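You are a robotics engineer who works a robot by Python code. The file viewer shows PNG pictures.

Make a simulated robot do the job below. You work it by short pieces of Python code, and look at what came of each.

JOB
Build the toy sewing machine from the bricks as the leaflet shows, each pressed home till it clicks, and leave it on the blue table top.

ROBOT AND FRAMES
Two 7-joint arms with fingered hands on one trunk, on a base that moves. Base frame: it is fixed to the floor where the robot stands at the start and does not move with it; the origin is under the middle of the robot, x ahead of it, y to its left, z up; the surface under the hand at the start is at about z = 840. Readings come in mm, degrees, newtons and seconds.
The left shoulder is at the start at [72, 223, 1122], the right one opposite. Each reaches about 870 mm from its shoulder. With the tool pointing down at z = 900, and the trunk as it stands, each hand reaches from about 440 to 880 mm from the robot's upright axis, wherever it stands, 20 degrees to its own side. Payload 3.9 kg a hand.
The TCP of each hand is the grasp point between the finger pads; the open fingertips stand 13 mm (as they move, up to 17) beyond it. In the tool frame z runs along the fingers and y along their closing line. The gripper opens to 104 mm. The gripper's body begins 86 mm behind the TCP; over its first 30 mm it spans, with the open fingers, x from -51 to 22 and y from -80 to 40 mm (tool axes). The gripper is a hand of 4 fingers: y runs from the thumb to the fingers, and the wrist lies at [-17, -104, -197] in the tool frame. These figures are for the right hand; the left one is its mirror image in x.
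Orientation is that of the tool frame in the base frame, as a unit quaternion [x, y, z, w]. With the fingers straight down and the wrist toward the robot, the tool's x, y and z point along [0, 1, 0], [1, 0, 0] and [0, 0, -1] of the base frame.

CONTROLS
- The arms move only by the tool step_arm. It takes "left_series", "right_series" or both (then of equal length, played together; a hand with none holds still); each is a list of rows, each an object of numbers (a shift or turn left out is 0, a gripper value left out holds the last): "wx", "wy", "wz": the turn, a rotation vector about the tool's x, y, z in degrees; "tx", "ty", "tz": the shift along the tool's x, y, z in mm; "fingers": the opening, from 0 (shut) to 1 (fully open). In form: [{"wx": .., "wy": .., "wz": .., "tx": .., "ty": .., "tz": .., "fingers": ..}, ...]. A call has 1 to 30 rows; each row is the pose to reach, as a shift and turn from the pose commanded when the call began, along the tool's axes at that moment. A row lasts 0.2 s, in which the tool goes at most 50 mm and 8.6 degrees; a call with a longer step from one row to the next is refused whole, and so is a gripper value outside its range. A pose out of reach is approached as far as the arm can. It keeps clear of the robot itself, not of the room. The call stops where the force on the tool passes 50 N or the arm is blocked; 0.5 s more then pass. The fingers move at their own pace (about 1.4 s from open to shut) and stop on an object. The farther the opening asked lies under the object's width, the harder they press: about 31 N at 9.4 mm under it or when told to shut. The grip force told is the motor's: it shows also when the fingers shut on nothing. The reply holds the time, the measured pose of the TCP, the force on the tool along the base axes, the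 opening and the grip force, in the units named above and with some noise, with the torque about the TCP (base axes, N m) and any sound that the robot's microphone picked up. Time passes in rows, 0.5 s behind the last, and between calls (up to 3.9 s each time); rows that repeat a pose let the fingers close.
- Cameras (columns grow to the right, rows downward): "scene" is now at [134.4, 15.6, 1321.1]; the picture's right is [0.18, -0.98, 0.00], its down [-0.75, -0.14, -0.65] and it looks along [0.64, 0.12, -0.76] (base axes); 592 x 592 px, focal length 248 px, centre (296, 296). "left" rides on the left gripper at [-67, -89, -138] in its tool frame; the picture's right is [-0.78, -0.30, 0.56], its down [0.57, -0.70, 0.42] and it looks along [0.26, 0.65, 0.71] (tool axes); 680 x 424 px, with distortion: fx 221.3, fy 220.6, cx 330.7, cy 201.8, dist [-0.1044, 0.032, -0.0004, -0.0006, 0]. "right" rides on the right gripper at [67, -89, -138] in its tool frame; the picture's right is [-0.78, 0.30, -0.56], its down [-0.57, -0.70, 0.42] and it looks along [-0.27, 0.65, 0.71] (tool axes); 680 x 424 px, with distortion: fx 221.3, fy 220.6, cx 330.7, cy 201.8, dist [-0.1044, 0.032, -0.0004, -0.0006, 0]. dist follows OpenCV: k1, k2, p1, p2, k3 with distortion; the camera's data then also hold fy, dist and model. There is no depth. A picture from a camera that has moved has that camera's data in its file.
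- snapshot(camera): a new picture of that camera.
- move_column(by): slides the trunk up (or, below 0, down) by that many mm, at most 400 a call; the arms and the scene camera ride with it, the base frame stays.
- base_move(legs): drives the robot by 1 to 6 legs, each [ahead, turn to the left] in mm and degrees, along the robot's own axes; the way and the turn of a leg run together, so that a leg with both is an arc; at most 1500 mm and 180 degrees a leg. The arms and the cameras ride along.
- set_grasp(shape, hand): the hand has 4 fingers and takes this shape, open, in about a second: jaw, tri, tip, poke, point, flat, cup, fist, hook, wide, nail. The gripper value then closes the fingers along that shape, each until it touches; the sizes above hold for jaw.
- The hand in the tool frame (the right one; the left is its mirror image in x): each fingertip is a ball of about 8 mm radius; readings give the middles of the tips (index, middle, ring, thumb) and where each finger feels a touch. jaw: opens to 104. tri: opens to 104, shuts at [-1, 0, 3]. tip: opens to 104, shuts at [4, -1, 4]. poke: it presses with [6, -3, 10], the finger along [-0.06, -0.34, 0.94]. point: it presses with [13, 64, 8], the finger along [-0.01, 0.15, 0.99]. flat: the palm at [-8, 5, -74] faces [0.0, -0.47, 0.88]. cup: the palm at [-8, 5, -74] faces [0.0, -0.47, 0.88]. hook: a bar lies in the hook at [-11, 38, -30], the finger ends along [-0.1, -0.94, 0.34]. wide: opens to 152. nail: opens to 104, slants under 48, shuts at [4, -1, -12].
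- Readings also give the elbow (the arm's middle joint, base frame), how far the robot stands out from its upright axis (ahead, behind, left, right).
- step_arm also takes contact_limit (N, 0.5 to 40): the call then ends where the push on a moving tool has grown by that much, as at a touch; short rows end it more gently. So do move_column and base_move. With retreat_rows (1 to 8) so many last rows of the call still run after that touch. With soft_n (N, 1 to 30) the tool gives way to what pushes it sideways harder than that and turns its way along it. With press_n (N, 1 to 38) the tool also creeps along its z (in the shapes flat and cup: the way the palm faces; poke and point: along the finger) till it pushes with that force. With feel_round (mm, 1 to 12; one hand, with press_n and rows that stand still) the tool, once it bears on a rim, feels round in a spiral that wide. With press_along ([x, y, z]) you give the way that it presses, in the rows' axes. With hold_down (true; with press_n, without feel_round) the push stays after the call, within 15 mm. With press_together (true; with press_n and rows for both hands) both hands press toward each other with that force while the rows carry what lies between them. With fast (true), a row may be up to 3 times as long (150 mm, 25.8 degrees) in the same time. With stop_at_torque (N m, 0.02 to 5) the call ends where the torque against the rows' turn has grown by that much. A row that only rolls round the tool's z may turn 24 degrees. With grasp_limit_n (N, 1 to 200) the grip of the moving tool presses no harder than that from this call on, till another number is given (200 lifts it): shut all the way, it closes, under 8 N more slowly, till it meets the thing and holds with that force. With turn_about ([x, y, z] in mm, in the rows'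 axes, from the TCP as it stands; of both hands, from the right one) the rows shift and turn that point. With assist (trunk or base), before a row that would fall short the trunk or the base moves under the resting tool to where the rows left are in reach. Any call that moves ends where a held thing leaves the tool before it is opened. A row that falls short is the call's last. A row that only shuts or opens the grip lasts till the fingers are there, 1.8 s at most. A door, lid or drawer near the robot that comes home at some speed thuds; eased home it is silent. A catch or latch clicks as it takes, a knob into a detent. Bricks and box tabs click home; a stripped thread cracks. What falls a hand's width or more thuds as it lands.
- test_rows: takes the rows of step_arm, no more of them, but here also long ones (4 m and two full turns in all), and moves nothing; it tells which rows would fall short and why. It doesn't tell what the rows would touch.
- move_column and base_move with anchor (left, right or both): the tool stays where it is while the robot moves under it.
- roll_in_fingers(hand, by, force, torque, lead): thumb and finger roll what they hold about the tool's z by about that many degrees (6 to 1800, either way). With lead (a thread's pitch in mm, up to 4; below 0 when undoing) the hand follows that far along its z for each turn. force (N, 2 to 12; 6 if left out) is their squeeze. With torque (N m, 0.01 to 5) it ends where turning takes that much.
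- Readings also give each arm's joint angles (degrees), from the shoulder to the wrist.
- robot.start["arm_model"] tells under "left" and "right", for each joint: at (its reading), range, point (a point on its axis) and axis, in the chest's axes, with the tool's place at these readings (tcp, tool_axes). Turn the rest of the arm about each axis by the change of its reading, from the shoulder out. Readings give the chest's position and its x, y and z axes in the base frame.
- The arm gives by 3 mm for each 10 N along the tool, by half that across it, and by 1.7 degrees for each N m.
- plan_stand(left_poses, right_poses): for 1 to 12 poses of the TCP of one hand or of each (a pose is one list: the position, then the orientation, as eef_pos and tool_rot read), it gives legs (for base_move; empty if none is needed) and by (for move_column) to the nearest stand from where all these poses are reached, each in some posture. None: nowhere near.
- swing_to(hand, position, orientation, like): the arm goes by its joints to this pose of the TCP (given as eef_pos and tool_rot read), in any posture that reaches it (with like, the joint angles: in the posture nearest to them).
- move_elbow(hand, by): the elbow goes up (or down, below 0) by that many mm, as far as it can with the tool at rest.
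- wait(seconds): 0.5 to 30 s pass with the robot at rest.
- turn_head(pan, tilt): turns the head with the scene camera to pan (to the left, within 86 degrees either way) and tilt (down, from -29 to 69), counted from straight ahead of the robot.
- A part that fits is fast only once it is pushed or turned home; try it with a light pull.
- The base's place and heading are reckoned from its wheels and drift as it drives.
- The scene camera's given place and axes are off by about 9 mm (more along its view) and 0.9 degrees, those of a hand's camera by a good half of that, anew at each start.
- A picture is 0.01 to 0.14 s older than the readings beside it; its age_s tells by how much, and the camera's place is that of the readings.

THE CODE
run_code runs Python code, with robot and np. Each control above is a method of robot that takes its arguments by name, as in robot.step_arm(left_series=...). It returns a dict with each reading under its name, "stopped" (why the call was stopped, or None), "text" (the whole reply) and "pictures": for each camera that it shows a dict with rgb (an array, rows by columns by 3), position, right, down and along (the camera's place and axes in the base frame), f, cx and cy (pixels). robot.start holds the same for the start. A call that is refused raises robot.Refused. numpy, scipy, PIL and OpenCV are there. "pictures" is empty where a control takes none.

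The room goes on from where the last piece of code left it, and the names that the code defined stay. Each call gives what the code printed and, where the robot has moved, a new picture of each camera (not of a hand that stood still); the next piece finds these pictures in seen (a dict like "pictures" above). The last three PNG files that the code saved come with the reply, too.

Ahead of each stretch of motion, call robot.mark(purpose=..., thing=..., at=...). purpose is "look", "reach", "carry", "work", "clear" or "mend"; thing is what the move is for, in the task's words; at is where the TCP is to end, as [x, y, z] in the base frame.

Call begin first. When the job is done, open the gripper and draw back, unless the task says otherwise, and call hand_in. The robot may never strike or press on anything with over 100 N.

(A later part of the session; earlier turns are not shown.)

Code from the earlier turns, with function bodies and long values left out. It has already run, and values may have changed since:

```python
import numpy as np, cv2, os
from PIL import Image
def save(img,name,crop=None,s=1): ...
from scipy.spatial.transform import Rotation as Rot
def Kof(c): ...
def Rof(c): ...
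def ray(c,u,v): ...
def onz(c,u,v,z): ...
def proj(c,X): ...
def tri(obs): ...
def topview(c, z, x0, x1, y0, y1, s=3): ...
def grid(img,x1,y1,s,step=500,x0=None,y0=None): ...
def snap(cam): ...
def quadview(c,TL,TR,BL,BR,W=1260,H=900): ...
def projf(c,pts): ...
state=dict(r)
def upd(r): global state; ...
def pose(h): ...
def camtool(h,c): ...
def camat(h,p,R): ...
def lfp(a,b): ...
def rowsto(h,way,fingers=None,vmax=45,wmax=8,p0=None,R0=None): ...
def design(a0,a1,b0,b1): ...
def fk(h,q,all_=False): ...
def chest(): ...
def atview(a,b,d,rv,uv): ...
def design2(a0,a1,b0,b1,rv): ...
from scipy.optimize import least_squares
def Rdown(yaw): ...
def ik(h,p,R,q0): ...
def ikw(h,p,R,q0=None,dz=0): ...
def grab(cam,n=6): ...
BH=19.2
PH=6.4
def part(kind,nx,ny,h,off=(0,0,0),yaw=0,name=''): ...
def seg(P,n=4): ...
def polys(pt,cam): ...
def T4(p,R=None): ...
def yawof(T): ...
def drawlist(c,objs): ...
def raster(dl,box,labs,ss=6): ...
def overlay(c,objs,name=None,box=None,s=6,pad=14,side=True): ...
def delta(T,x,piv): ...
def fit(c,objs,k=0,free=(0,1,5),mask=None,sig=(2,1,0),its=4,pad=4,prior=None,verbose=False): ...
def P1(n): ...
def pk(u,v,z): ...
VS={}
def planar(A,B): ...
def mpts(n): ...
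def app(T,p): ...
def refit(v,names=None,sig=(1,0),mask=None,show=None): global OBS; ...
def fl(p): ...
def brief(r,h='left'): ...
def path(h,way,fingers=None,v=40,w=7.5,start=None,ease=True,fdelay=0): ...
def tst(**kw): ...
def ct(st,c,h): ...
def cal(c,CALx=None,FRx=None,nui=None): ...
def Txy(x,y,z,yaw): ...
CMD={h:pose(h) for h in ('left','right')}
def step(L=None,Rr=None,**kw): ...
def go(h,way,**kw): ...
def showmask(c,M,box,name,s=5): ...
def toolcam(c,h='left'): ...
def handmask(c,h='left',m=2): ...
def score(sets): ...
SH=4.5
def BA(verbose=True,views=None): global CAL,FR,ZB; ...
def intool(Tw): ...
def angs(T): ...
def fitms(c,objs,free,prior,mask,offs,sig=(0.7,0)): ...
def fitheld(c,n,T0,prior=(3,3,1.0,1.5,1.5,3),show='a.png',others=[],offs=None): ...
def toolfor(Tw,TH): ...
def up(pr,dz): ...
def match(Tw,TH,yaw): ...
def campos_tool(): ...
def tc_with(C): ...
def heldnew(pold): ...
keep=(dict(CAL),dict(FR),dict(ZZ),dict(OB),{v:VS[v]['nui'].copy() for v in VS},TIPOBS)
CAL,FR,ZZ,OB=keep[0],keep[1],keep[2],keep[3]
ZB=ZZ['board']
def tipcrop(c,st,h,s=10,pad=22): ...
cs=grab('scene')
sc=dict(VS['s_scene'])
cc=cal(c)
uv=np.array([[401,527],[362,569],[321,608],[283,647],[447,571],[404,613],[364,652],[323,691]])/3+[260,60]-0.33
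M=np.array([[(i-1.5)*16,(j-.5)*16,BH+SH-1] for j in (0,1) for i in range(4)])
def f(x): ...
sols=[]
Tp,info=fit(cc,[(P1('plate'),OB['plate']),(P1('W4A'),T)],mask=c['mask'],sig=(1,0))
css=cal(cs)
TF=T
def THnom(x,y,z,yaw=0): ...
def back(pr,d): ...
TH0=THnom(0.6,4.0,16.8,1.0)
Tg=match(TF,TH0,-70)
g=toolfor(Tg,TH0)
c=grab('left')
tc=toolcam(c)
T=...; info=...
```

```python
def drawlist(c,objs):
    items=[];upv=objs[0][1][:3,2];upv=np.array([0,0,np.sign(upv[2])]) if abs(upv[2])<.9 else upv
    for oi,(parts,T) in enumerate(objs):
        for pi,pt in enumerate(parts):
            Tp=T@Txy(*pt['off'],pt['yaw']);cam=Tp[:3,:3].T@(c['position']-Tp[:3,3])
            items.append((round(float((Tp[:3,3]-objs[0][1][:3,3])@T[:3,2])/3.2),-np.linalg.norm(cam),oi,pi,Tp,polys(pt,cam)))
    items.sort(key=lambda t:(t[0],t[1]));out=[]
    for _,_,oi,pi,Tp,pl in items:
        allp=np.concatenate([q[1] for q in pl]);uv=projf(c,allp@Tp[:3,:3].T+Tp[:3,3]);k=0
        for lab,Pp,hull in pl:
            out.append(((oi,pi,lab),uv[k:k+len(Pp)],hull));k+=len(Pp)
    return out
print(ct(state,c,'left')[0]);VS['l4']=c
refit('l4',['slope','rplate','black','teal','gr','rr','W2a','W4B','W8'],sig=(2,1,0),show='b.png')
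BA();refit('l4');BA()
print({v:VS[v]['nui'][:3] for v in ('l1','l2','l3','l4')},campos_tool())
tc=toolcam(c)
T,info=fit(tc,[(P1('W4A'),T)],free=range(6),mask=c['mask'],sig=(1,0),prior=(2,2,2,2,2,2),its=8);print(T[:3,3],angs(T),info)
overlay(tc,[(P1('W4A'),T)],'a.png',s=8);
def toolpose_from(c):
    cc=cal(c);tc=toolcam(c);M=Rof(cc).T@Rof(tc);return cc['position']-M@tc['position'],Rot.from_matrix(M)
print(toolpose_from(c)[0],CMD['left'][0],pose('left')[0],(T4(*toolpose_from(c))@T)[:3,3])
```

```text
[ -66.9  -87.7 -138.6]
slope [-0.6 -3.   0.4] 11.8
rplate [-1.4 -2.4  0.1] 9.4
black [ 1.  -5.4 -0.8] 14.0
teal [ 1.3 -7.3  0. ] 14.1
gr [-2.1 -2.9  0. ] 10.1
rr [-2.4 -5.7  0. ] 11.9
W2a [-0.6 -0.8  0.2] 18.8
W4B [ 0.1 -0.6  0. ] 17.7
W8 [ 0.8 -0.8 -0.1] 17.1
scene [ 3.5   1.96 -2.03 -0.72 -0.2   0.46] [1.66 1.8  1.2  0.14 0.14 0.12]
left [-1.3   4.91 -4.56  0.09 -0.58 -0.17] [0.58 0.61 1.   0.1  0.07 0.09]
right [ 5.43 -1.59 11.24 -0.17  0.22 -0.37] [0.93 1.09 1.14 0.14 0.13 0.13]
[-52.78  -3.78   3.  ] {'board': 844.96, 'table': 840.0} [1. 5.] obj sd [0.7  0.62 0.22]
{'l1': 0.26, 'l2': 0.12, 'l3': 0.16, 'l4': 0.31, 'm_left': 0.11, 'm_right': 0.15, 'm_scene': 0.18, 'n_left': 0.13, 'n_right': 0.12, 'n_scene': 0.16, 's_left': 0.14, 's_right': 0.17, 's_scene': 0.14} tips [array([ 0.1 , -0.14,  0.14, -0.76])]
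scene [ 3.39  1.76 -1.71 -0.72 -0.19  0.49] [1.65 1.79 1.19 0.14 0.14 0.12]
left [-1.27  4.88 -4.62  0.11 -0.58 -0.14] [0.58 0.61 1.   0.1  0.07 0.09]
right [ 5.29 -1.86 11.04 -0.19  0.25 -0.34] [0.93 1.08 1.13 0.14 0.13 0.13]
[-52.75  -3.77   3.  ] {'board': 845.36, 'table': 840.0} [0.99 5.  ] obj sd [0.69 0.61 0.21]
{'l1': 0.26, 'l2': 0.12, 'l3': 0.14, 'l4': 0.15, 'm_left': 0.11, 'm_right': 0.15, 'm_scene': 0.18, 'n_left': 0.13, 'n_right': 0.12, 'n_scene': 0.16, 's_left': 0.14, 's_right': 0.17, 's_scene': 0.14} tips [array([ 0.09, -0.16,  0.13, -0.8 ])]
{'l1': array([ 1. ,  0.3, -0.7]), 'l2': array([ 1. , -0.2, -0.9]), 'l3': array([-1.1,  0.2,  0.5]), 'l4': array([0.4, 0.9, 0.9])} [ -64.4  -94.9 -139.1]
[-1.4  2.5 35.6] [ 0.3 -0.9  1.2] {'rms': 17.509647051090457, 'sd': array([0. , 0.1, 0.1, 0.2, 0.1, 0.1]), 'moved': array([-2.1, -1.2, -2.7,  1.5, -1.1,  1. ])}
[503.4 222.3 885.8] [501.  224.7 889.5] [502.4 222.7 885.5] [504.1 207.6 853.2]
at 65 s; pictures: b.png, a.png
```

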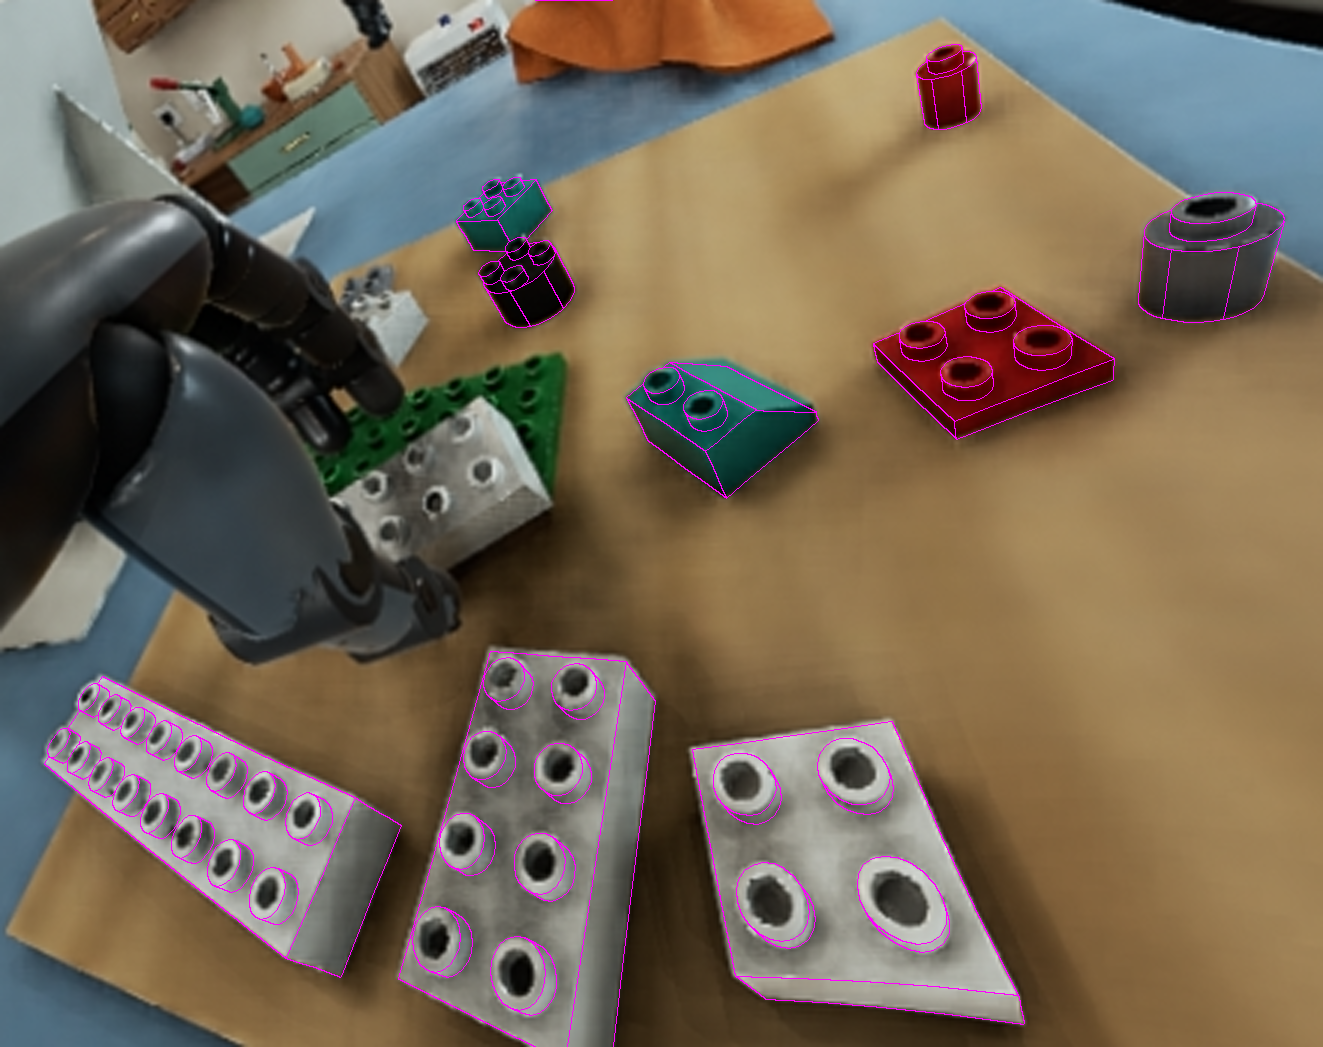

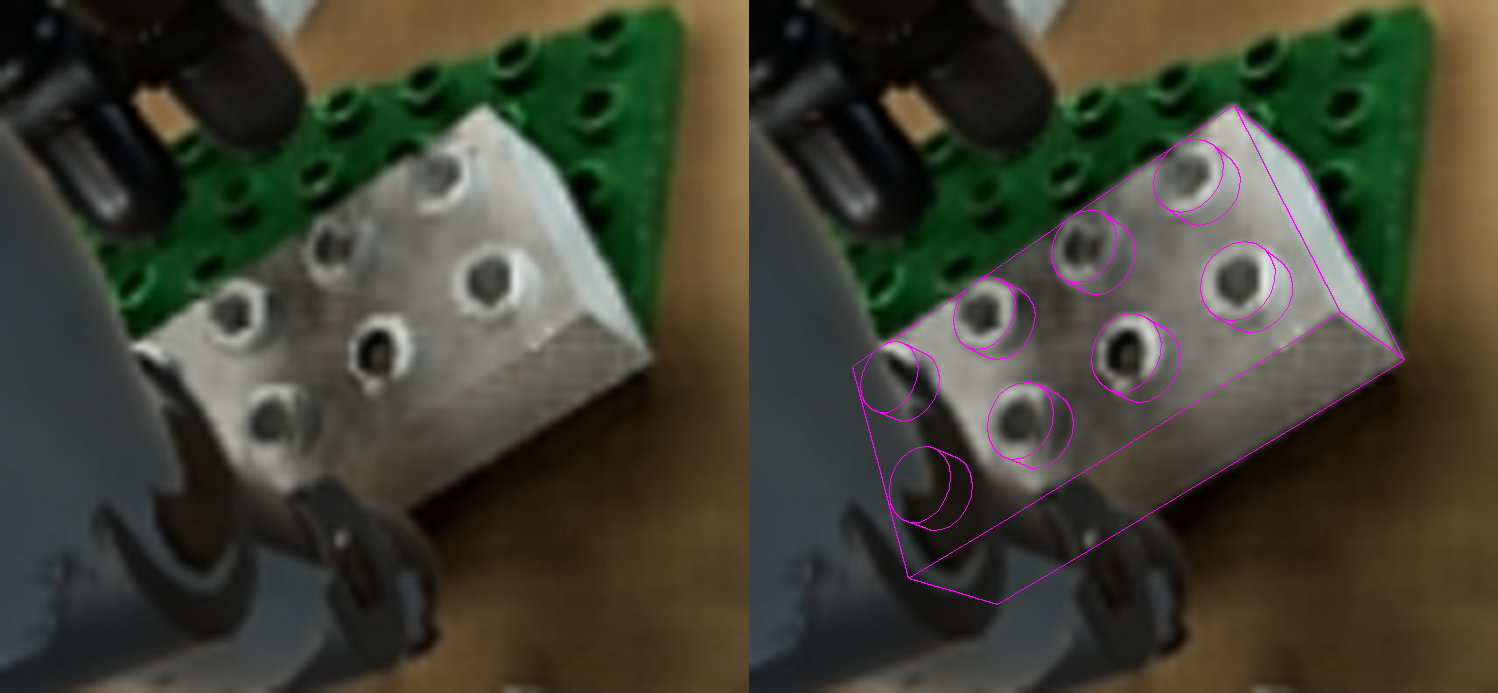

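```python
CMD['left']=(0.5*(toolpose_from(c)[0]+pose('left')[0]),CMD['left'][1])
Tw=T4(*CMD['left'])@T
TH0=THnom(0.6,2.5,16.8,1.0);g=toolfor(Tw,TH0)
rows=go('left',[back(g,8),g],fingers=42/104,v=9)
rows+=[dict(rows[-1],fingers=0.0)]*4
r=step(rows,grasp_limit_n=20)
c=grab('left');c['mask']=handmask(c)
TH3,TH=fitheld(c,'W4A',THnom(0.6,4,16.8,1.0),prior=(3,3,2,3,3,3))
```

```text
stopped: None | t 67.1 | pos [501.4 215.7 868.2] yaw -66.80 tilt -6.61 18.61 | F [-0.3, -0.6, 0.2] M [0.01, 0.01, 0.02] | open 25.8 20.2
   tips [[-8.3, 21.6, 3.6], [11.0, 20.6, 4.3], [30.0, -7.3, -61.7], [0.1, -21.6, 2.8]] q [21.0, 41.0, -27.7, 96.1, 90.4, -57.4, -48.8]
   >> left_mean force: [-0.1, 0.23, 0.19]
   >> left_touch: [[-8.9, 16.1, 3.7], [10.9, 15.5, 4.4], -, [-0.5, -16.4, 2.2]]
   >> right_mean force: [0.05, -0.07, -0.13]
   >> left joints allow a turn about the tool's z of: [150.0, -160.0]
   meas-cmd [-0.4  0.2  0. ]
held3 W4A [ 0.8   1.93 16.8 ] [0.   0.   1.05] 15.1
held6 W4A [ 0.65  1.35 15.89] [-0.07  0.27  0.93] sd [0.05 0.12 0.14 0.19 0.14 0.11] 15.2
at 67 s; pictures: scene, left, a.png
```

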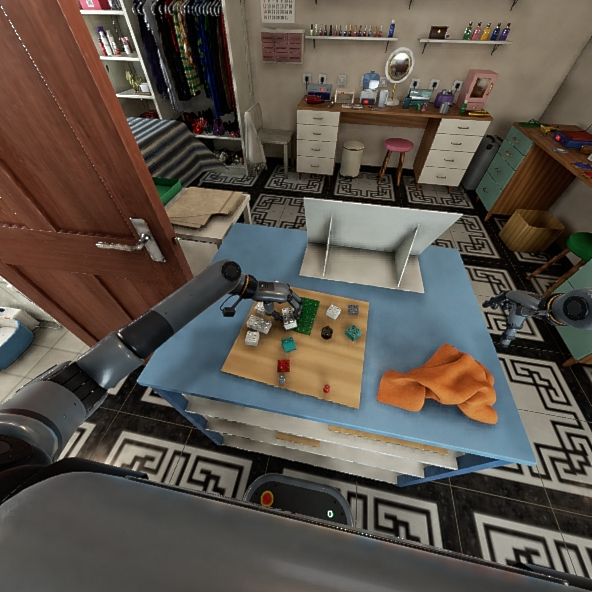

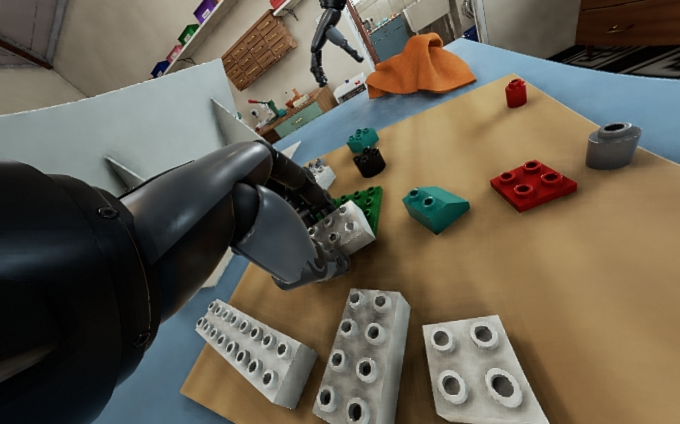

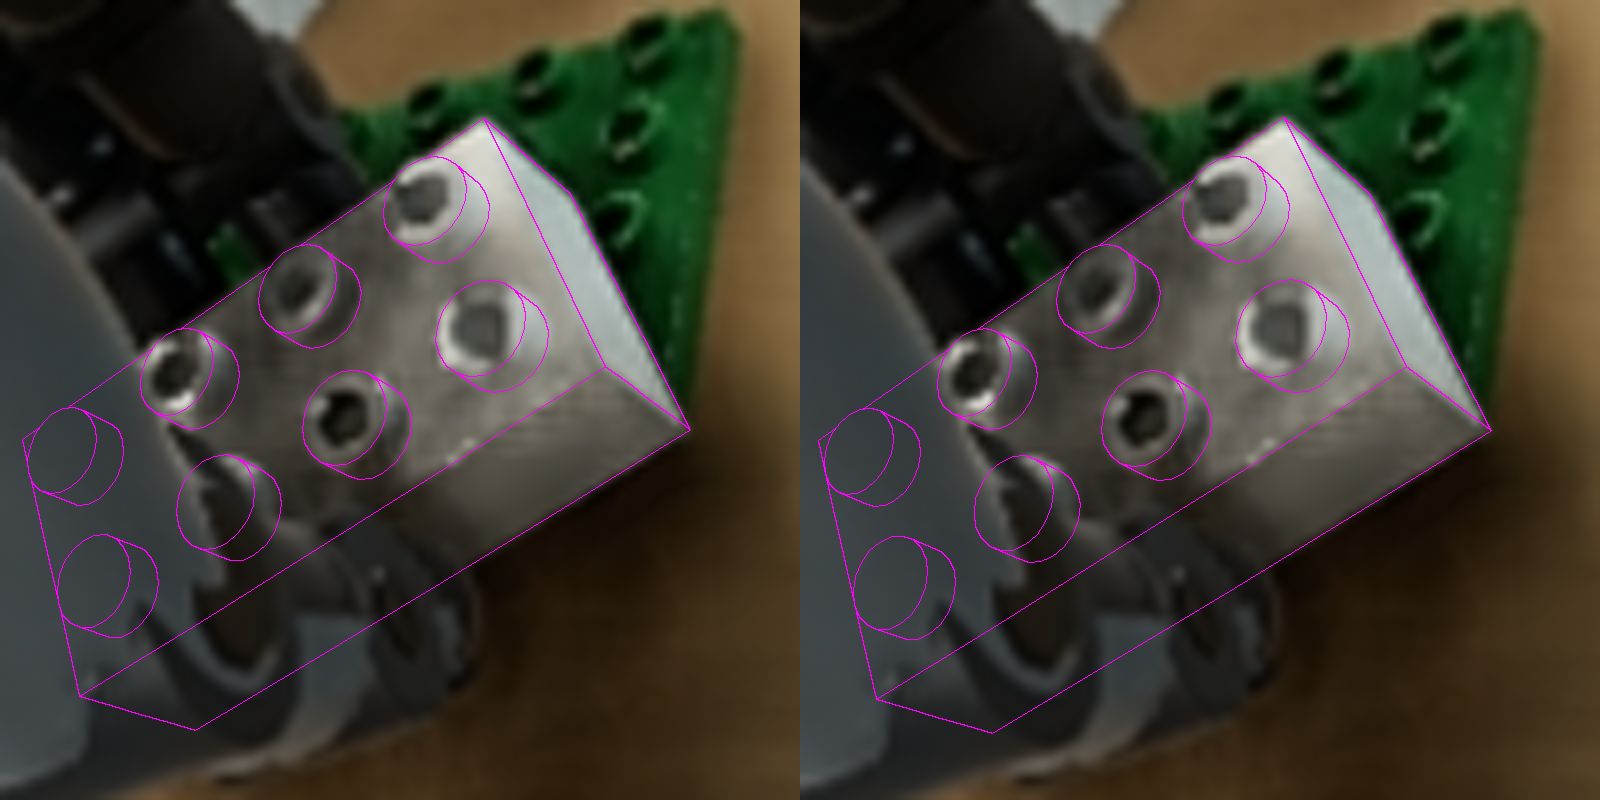

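```python
OB['plate']=Txy(Tp[0,3],Tp[1,3],ZB,yawof(Tp))
Tt=match(OB['plate']@Txy(32,0,PH,0),TH,-93);tg=toolfor(Tt,TH)
robot.mark(purpose="carry",thing="first white 2x4 brick to the green plate",at=fl(tg[0]))
p0_,R0_=CMD['left']
r=step(go('left',[(p0_+[0,3,24],R0_),up(tg,26),up(tg,12)],v=24))
c=grab('left');c['mask']=handmask(c);tc=toolcam(c)
TH3,TH=fitheld(c,'W4A',TH,prior=(3,3,2,3,3,3),offs=[(0,0,0,0,0,0)])
def fittarget(c,parts,Tw,held,show='b.png',free=(0,1,2,5),sig=(1.5,0.7,0)):
    tc=toolcam(c);T0=intool(Tw)
    T,info=fit(tc,[(parts,T0)]+held,free=free,mask=c['mask'],sig=sig,prior=(5,5,2.5,.5,.5,3),its=6)
    with np.printoptions(precision=2):print('target',T[:3,3],angs(T),'moved',info['moved'],'sd',info['sd'],round(info['rms'],1))
    if show:overlay(tc,[(parts,T)]+held,show,s=7)
    return T
TM=fittarget(c,P1('plate'),OB['plate'],[(P1('W4A'),TH)])
def rel(TM,TH):
    D=np.linalg.inv(TM)@TH
    with np.printoptions(precision=2):print('brick in model frame',D[:3,3],'zyx',Rot.from_matrix(D[:3,:3]).as_euler('ZYX',degrees=True))
    return D
rel(TM,TH);
```

```text
stopped: None | t 68.9 | pos [565.3 171.1 881.2] yaw -92.75 tilt -0.11 0.12 | F [0.7, -0.8, -0.4] M [0.0, -0.03, -0.01] | open 25.7 20.4
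   tips [[-8.3, 21.6, 3.6], [11.0, 20.6, 4.3], [29.3, -4.9, -63.7], [0.1, -21.6, 2.8]] q [48.8, 28.9, -42.2, 71.5, 84.7, -74.5, -61.3]
   >> left_touch: [[-9.4, 15.6, 4.3], [10.4, 16.0, 4.2], -, [-0.4, -16.0, 3.6]]
   >> left joints allow a turn about the tool's z of: [40.0, -210.0]
   meas-cmd [-0.3  0.9  1.5]
held3 W4A [ 0.56  1.18 15.89] [-0.07  0.27  0.49] 17.5
held6 W4A [ 0.71  1.21 16.07] [0.61 0.65 0.47] sd [0.04 0.11 0.15 0.18 0.14 0.13] 17.4
target [-32.92   0.42  36.03] [-0.07  0.27  0.75] moved [-1.66 -0.43  1.59  0.    0.   -0.18] sd [0.02 0.05 0.07 0.03] 10.2
brick in model frame [33.74 -0.36 19.8 ] zyx [ 0.28 -0.37  0.68]
at 69 s; pictures: scene, left, a.png, b.png
```

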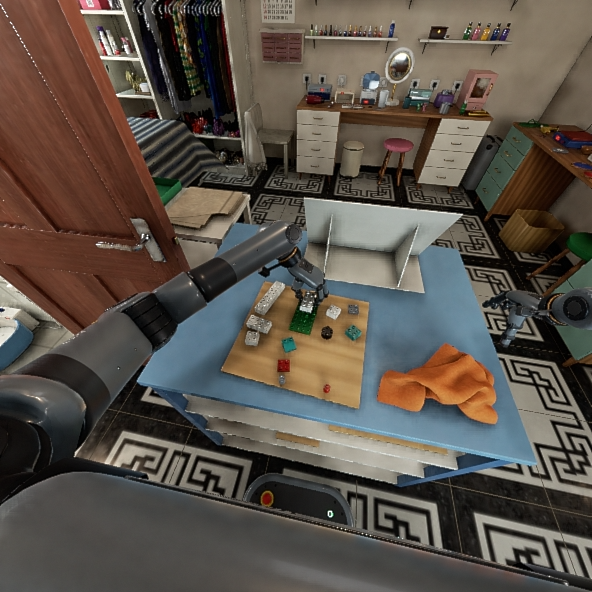

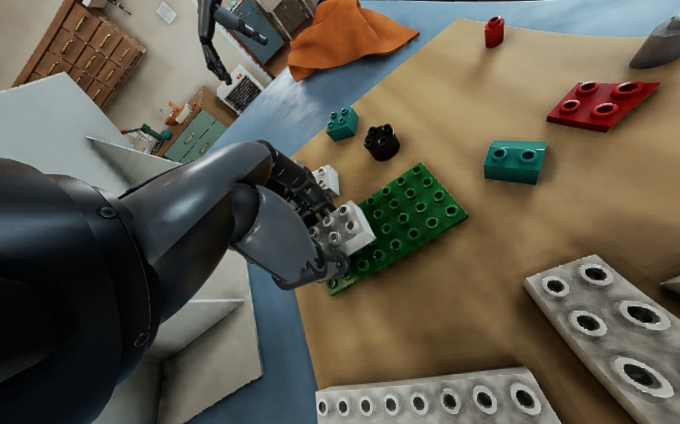

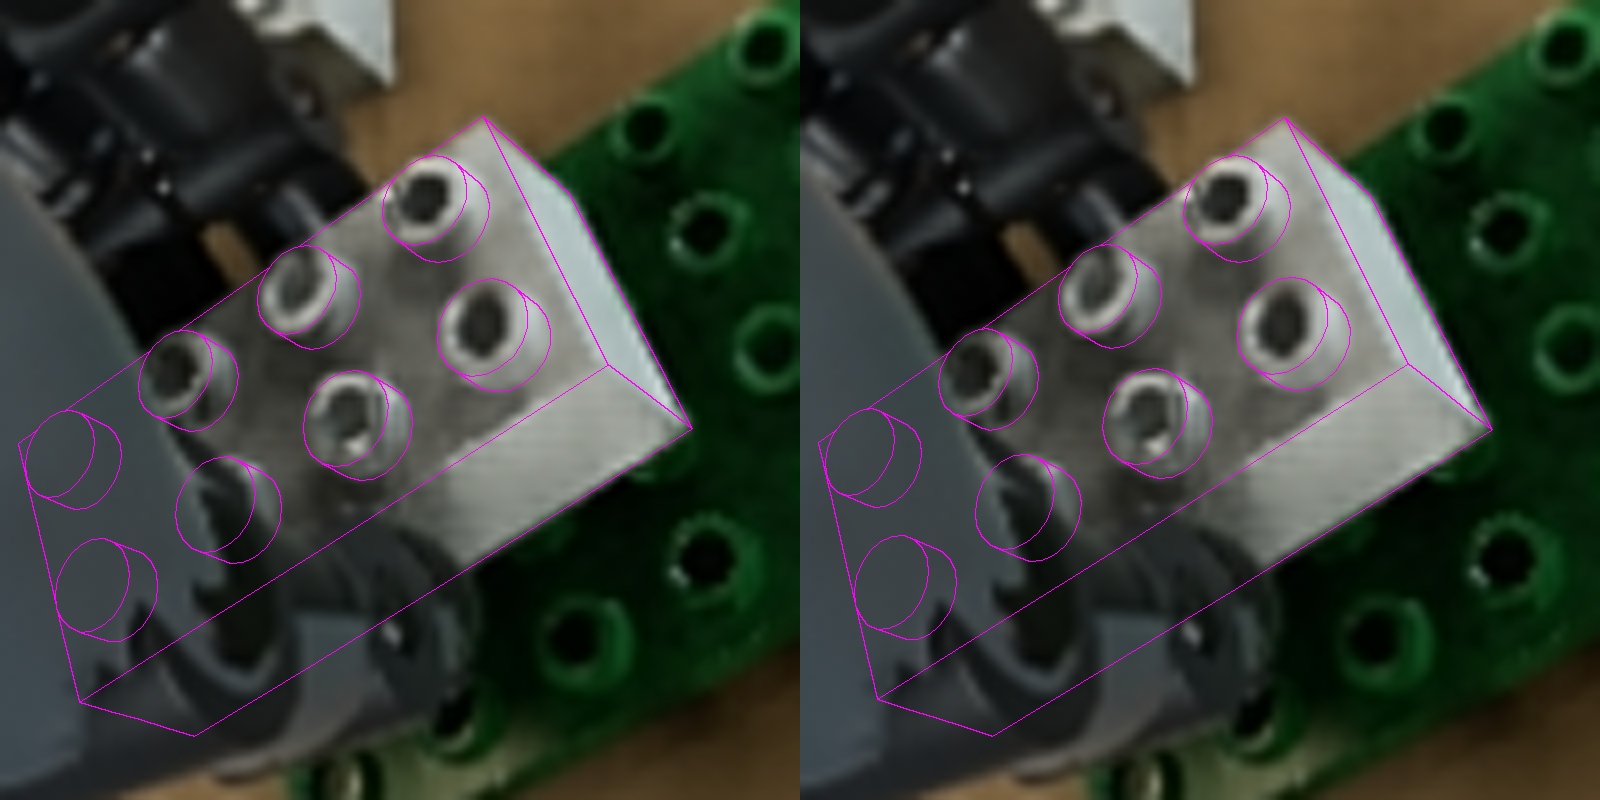

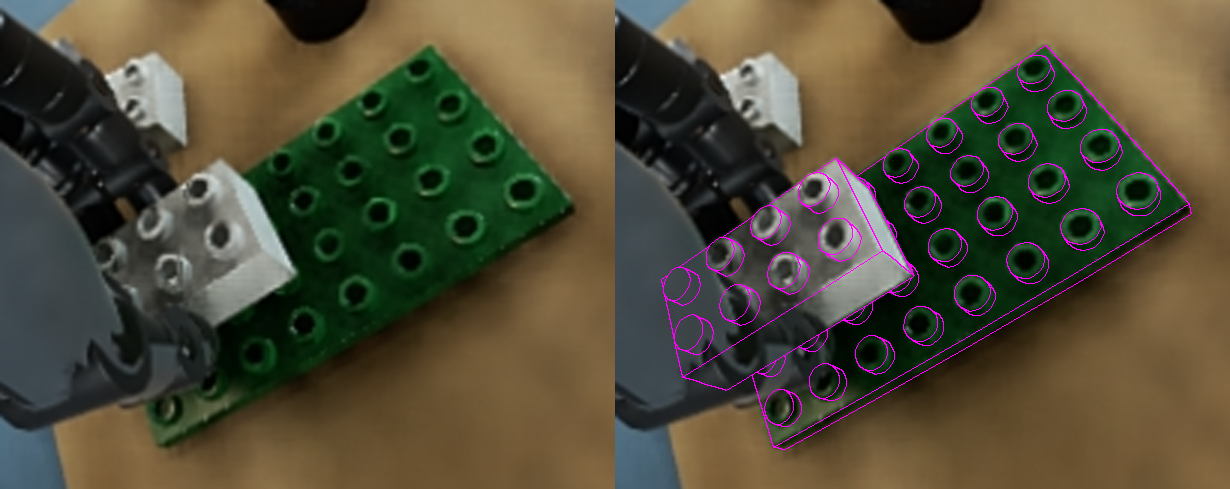

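```python
def place_target(TM,Tloc,TH):
    """tool pose (base frame) that puts the held brick at Tloc of the model, from their poses in the tool frame"""
    Tw=T4(*CMD['left'])@TM@Tloc
    Tw=Txy(*Tw[:3,3],yawof(Tw))
    return toolfor(Tw,TH)
TH[:3,:3]=(Rot.from_rotvec(np.radians([0.3,0.4,0.5]))).as_matrix()@np.diag([1,-1,-1.])
tg=place_target(TM,Txy(32,0,PH,0),TH);print(tg[0]-CMD['left'][0])
robot.mark(purpose="work",thing="press the first white 2x4 onto the green plate",at=fl(tg[0]))
r=step(go('left',[up(tg,8),up(tg,5.5)],v=6,ease=False))
cmd0=CMD['left']
r=step([dict(tz=0.0)]*6,press_n=12)
def look(n,parts,Tw,TH0,show=True):
    global c,TH,TM
    c=grab('left');c['mask']=handmask(c)
    TH3,TH=fitheld(c,n,TH0,prior=(3,3,2,3,3,3),offs=[(0,0,0,0,0,0)],show='a.png' if show else None)
    TM=fittarget(c,parts,Tw,[(P1(n),TH)],show='b.png' if show else None)
    return rel(TM,TH)
D=look('W4A',P1('plate'),T4(*tg)@TH@np.linalg.inv(Txy(32,0,PH,0)),TH)
```

```text
[ -1.7   0.6 -13.4]
stopped: None | t 69.6 | pos [564.  171.  874.3] yaw -92.63 tilt -0.34 0.12 | F [-0.2, 0.4, -0.5] M [-0.03, -0.01, 0.04] | open 25.7 19.7
   tips [[-8.3, 21.6, 3.6], [11.0, 20.6, 4.3], [29.3, -4.9, -63.7], [0.1, -21.6, 2.8]] q [48.4, 28.6, -42.4, 70.9, 84.5, -73.9, -61.9]
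   >> left_touch: [[-8.8, 15.8, 3.0], [10.8, 16.7, 3.5], -, [0.0, -15.7, 2.5]]
   >> left joints allow a turn about the tool's z of: [30.0, -210.0]
   meas-cmd [0.1 0.3 2.6]
stopped: None | t 71.0 | pos [563.2 169.4 871.8] yaw -93.09 tilt -0.22 0.46 | F [-0.8, 1.5, 13.2] M [0.01, 0.01, 0.0] | open 26.3 20.1
   tips [[-9.3, 20.2, 3.1], [11.3, 19.4, 3.4], [29.3, -4.9, -63.7], [-0.6, -21.8, 1.1]] q [48.6, 27.9, -42.3, 69.4, 84.8, -74.0, -63.3]
   >> left_mean force: [-0.52, 0.96, 8.95]
   >> left_touch: [[-8.8, 14.9, 3.2], [11.0, 14.7, 3.3], -, [-0.4, -15.3, 3.1]]
   >> right_mean force: [0.03, 0.02, 0.24]
   >> left joints allow a turn about the tool's z of: [30.0, -200.0]
   meas-cmd [0. 0. 0.]
held3 W4A [ 0.75  1.47 16.07] [ 0.3   0.4  -0.03] 16.6
held6 W4A [ 0.69  1.3  15.95] [ 0.62  0.22 -0.08] sd [0.04 0.09 0.12 0.15 0.13 0.11] 16.2
target [-32.41  -0.65  25.75] [0.47 0.21 0.32] moved [-1.76 -0.05 -2.38  0.    0.   -0.2 ] sd [0.02 0.04 0.07 0.03] 10.0
brick in model frame [33.14 -1.68  9.7 ] zyx [ 0.4  -0.    0.15]
at 71 s; pictures: scene, left, a.png, b.png
```

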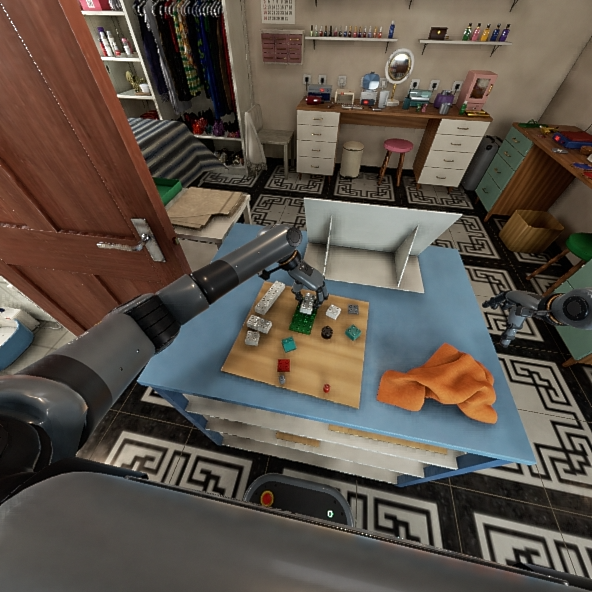

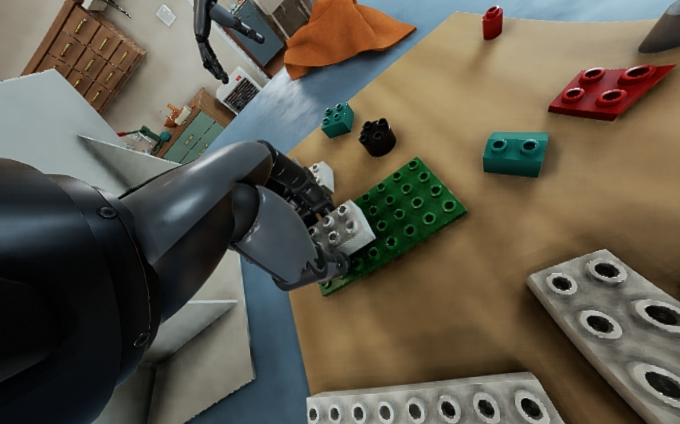

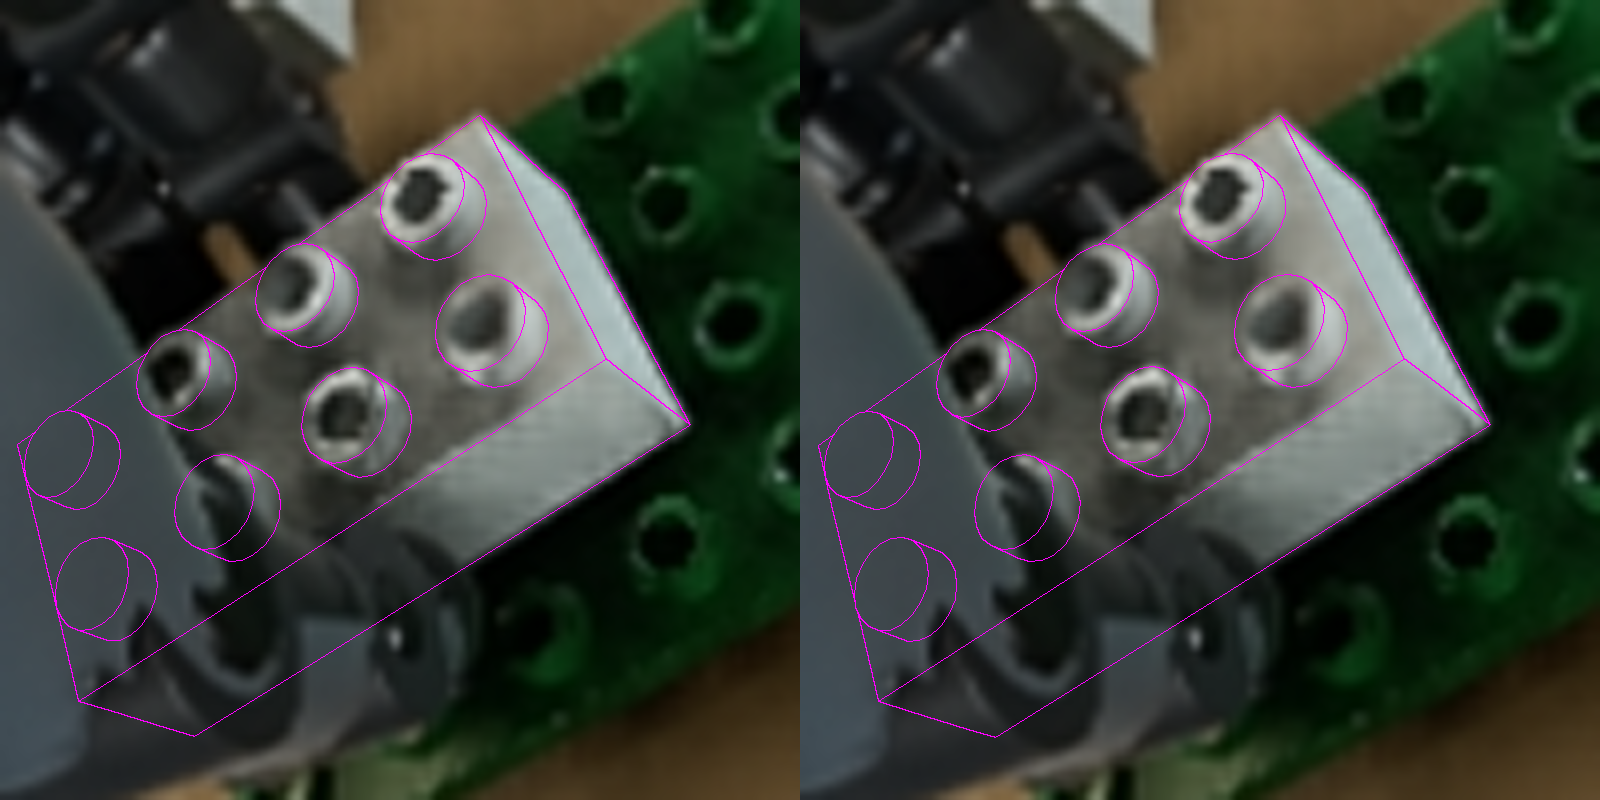

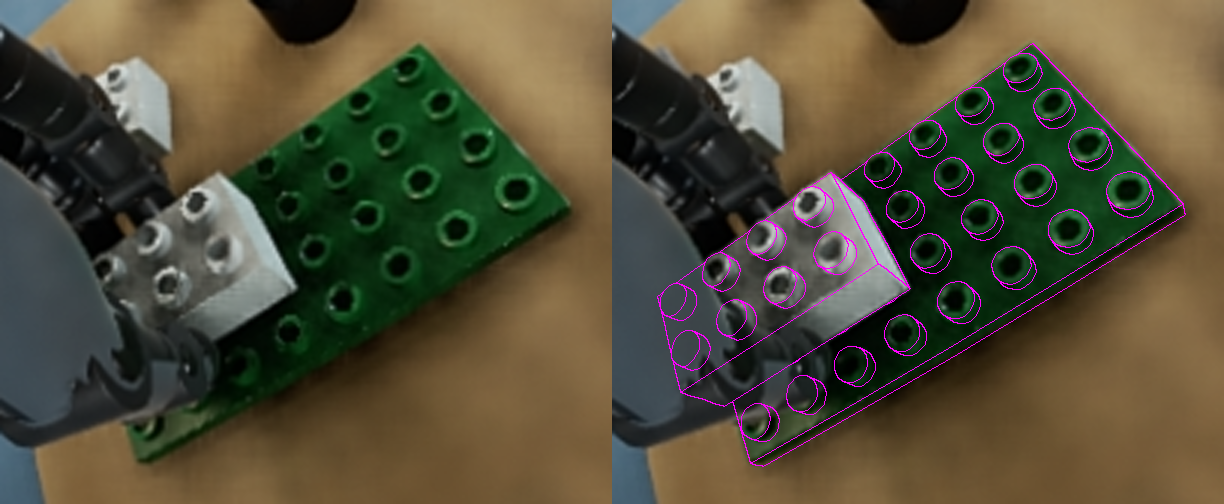

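```python
r=step([dict(tz=-2.0),dict(tx=-0.9,ty=-1.4,tz=-2.0)])
D=look('W4A',P1('plate'),T4(*CMD['left'])@TM,TH,show=False)
```

```text
stopped: None | t 71.6 | pos [563.1 169.6 872.1] yaw -93.09 tilt -0.33 0.47 | F [-0.1, -0.7, 7.4] M [0.04, -0.01, 0.01] | open 26.3 20.0
   tips [[-9.3, 20.2, 3.1], [11.6, 21.0, 3.6], [29.3, -4.9, -63.7], [-0.6, -21.8, 1.1]] q [48.6, 28.1, -42.3, 69.7, 84.8, -74.1, -63.1]
   >> left_touch: [[-8.3, 14.6, 4.1], [11.3, 15.0, 3.7], -, [-0.2, -16.3, 3.3]]
   >> left joints allow a turn about the tool's z of: [30.0, -200.0]
   meas-cmd [ 0.7 -1.3 -1.7]
held3 W4A [ 0.58  1.05 15.95] [ 0.62  0.22 -0.19] 15.4
held6 W4A [ 0.6   1.05 15.54] [ 0.37  0.65 -0.03] sd [0.04 0.08 0.14 0.15 0.12 0.1 ] 15.3
target [-32.37  -0.52  26.15] [0.47 0.21 0.39] moved [0.04 0.13 0.39 0.   0.   0.08] sd [0.02 0.04 0.07 0.03] 10.0
brick in model frame [33.02 -1.25 10.49] zyx [ 0.42 -0.44 -0.1 ]
at 72 s; pictures: scene
```

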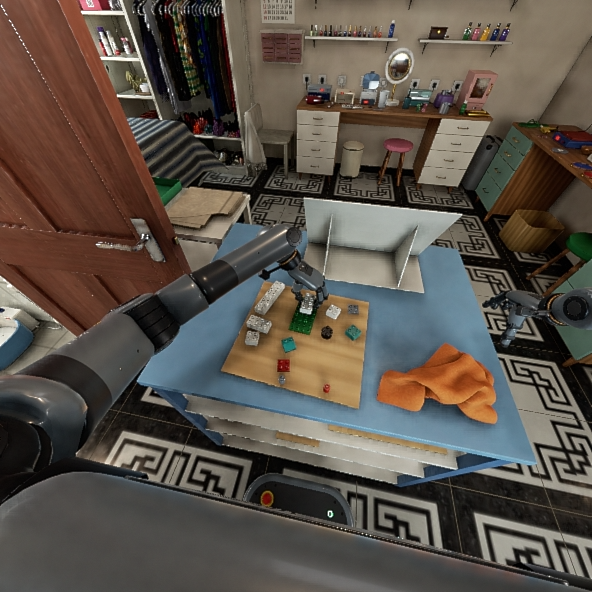

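```python
r=step([dict(tz=-3.2)])
D=look('W4A',P1('plate'),T4(*CMD['left'])@delta(TM,np.array([0,0,1.,0,0,0]),np.zeros(3)),TH,show=False)
```

```text
stopped: None | t 72.1 | pos [564.8 170.7 872.1] yaw -93.09 tilt -0.45 0.24 | F [-0.9, -0.7, 2.9] M [0.0, 0.01, 0.02] | open 26.2 20.1
   tips [[-9.3, 20.2, 3.1], [11.6, 21.0, 3.6], [29.3, -4.9, -63.7], [-0.6, -21.8, 1.1]] q [48.6, 28.1, -42.3, 69.9, 84.8, -74.3, -62.9]
   >> left_touch: [[-9.1, 14.5, 3.1], [10.5, 15.1, 2.1], -, [-0.1, -16.7, 3.3]]
   >> left joints allow a turn about the tool's z of: [40.0, -210.0]
   meas-cmd [ 2.4 -0.2 -4.9]
held3 W4A [ 0.5   0.81 15.54] [0.37 0.65 0.  ] 15.6
held6 W4A [ 0.49  0.95 15.67] [0.28 0.45 0.22] sd [0.04 0.09 0.13 0.16 0.13 0.11] 15.5
target [-32.35  -0.29  26.85] [0.47 0.21 0.42] moved [ 0.02  0.23 -0.3   0.    0.    0.03] sd [0.02 0.05 0.07 0.03] 10.2
brick in model frame [32.89 -0.91 11.06] zyx [ 0.21 -0.24 -0.19]
at 72 s; pictures: scene
```

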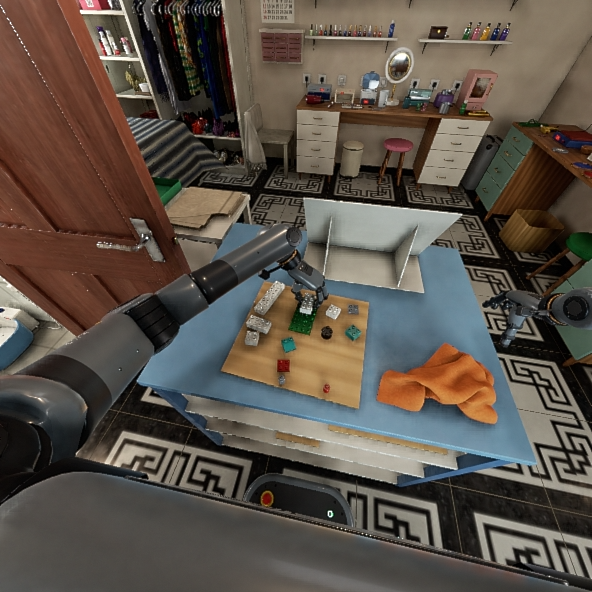

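```python
r=step([dict(tz=0.0)]*4,press_n=25,feel_round=3)
D=look('W4A',P1('plate'),T4(*CMD['left'])@TM,TH)
```

```text
stopped: None | t 88.9 | pos [563.4 171.  872.1] yaw -93.09 tilt -0.33 0.47 | F [0.3, 0.5, 5.6] M [-0.02, -0.01, -0.01] | open 24.8 20.0
   tips [[-8.8, 21.4, 3.6], [10.6, 20.7, 3.9], [29.3, -4.9, -63.7], [-0.6, -21.8, 1.1]] q [48.0, 27.6, -41.3, 69.7, 83.9, -74.7, -63.2]
   >> left_mean force: [-0.08, 0.35, 3.85]
   >> left_touch: [[-8.9, 15.5, 3.6], [10.7, 16.0, 4.2], -, [0.0, -15.5, 3.2]]
   >> right_mean force: [-0.01, -0.05, 0.02]
   >> left joints allow a turn about the tool's z of: [30.0, -200.0]
   >> the left tool went since the first touch: [-0.5, 0.2, -0.1]
   meas-cmd [0. 0. 0.]
held3 W4A [ 0.69  1.15 15.67] [ 0.28  0.45 -0.11] 15.6
held6 W4A [ 0.71  1.07 15.63] [ 0.69  0.54 -0.13] sd [0.04 0.09 0.11 0.16 0.11 0.11] 15.2
target [-31.65   0.65  25.69] [0.47 0.21 0.27] moved [ 0.7   0.94 -1.15  0.    0.   -0.15] sd [0.02 0.04 0.07 0.03] 10.2
brick in model frame [32.4  -0.19  9.95] zyx [ 0.4  -0.33  0.23]
at 89 s; pictures: scene, a.png, b.png
```

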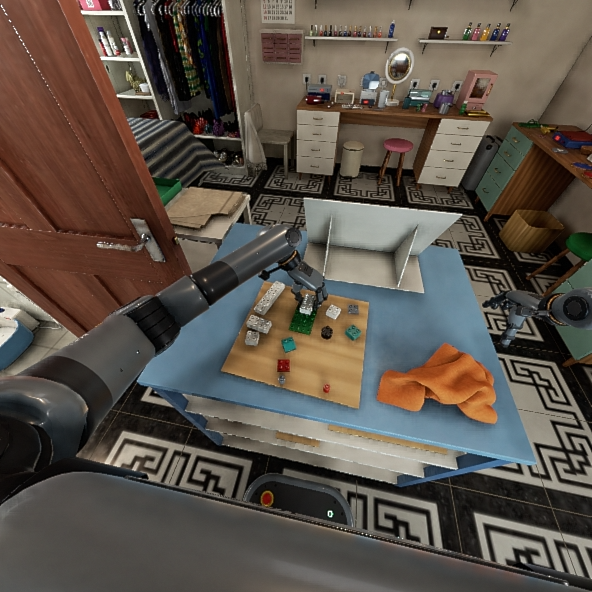

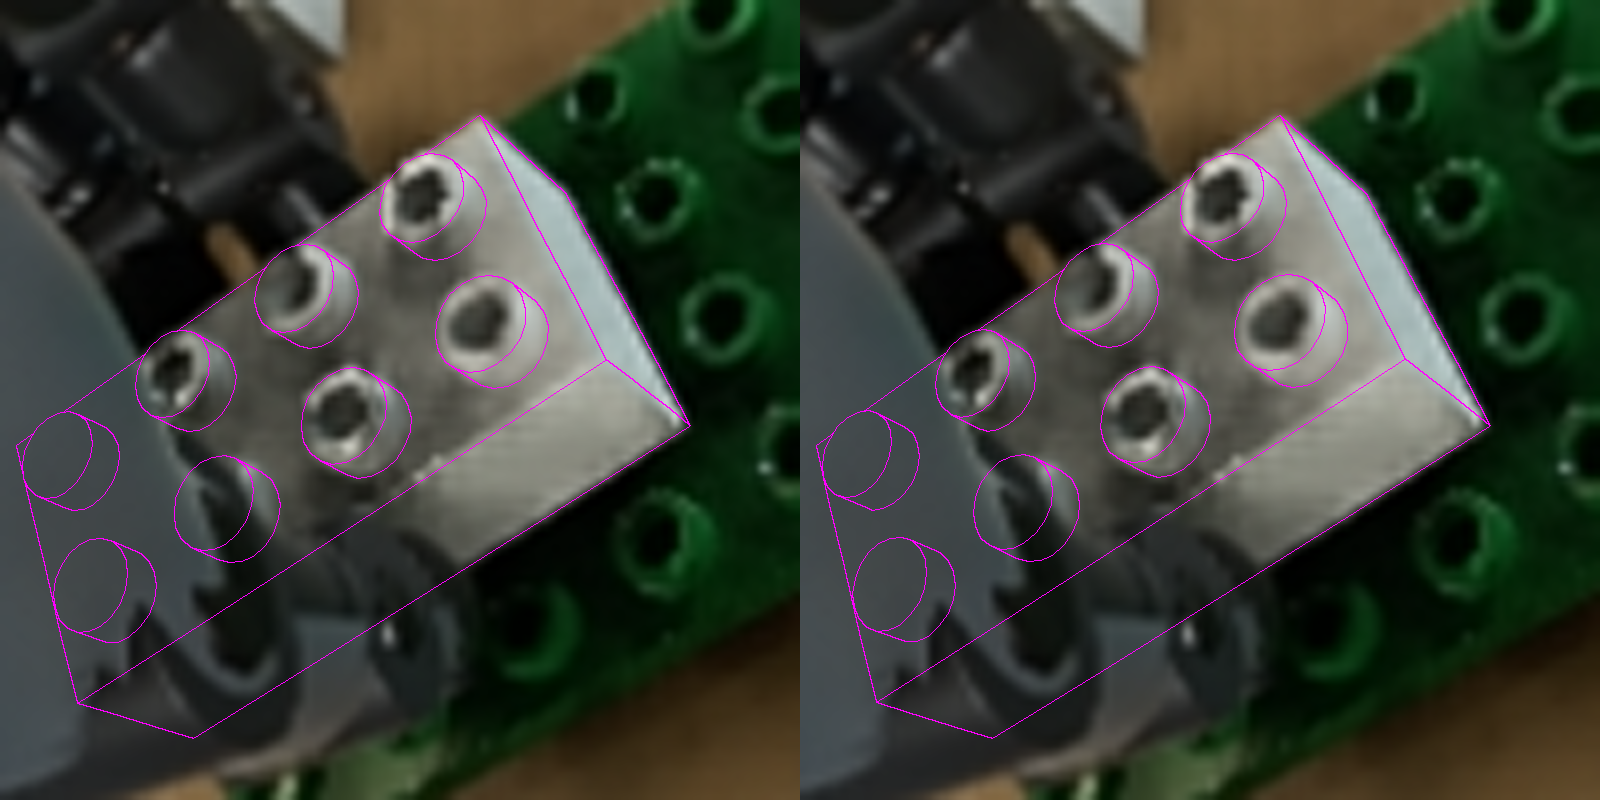

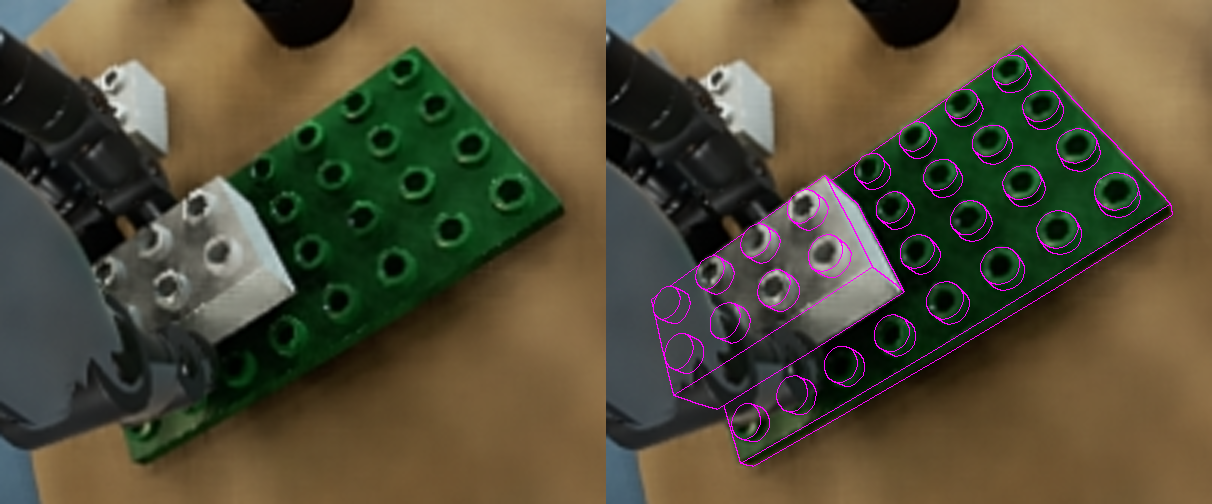

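```python
r=step([dict(tz=0.0)]*7,press_n=28,grasp_limit_n=28)
D=look('W4A',P1('plate'),T4(*CMD['left'])@TM,TH)
```

```text
stopped: None | t 90.6 | pos [563.5 170.7 871.7] yaw -93.09 tilt 0.02 0.57 | F [-2.3, 2.6, 29.0] M [0.04, 0.11, 0.08] | open 25.0 28.2
   tips [[-8.8, 19.2, 4.4], [11.9, 20.3, 3.8], [29.3, -4.9, -63.7], [-0.1, -21.3, 2.0]] q [48.2, 27.2, -41.2, 68.8, 83.9, -74.4, -63.8]
   >> left_mean force: [-1.49, 1.85, 23.74]
   >> left_touch: [[-9.6, 17.8, 7.7], [10.9, 16.4, 3.7], -, [0.9, -17.9, 4.4]]
   >> right_mean force: [0.13, 0.0, -0.05]
   >> left joints allow a turn about the tool's z of: [30.0, -200.0]
   meas-cmd [0. 0. 0.]
held3 W4A [ 0.84  1.25 15.63] [ 0.69  0.54 -0.05] 16.1
held6 W4A [ 0.73  0.99 15.8 ] [ 1.46 -0.12 -0.07] sd [0.05 0.11 0.16 0.14 0.12 0.12] 16.0
target [-31.72   0.44  25.16] [0.47 0.21 0.23] moved [-0.07 -0.21 -0.54  0.    0.   -0.04] sd [0.02 0.04 0.07 0.03] 10.0
brick in model frame [32.48 -0.34  9.24] zyx [0.3  0.33 0.99]
at 91 s; pictures: scene, a.png, b.png
```

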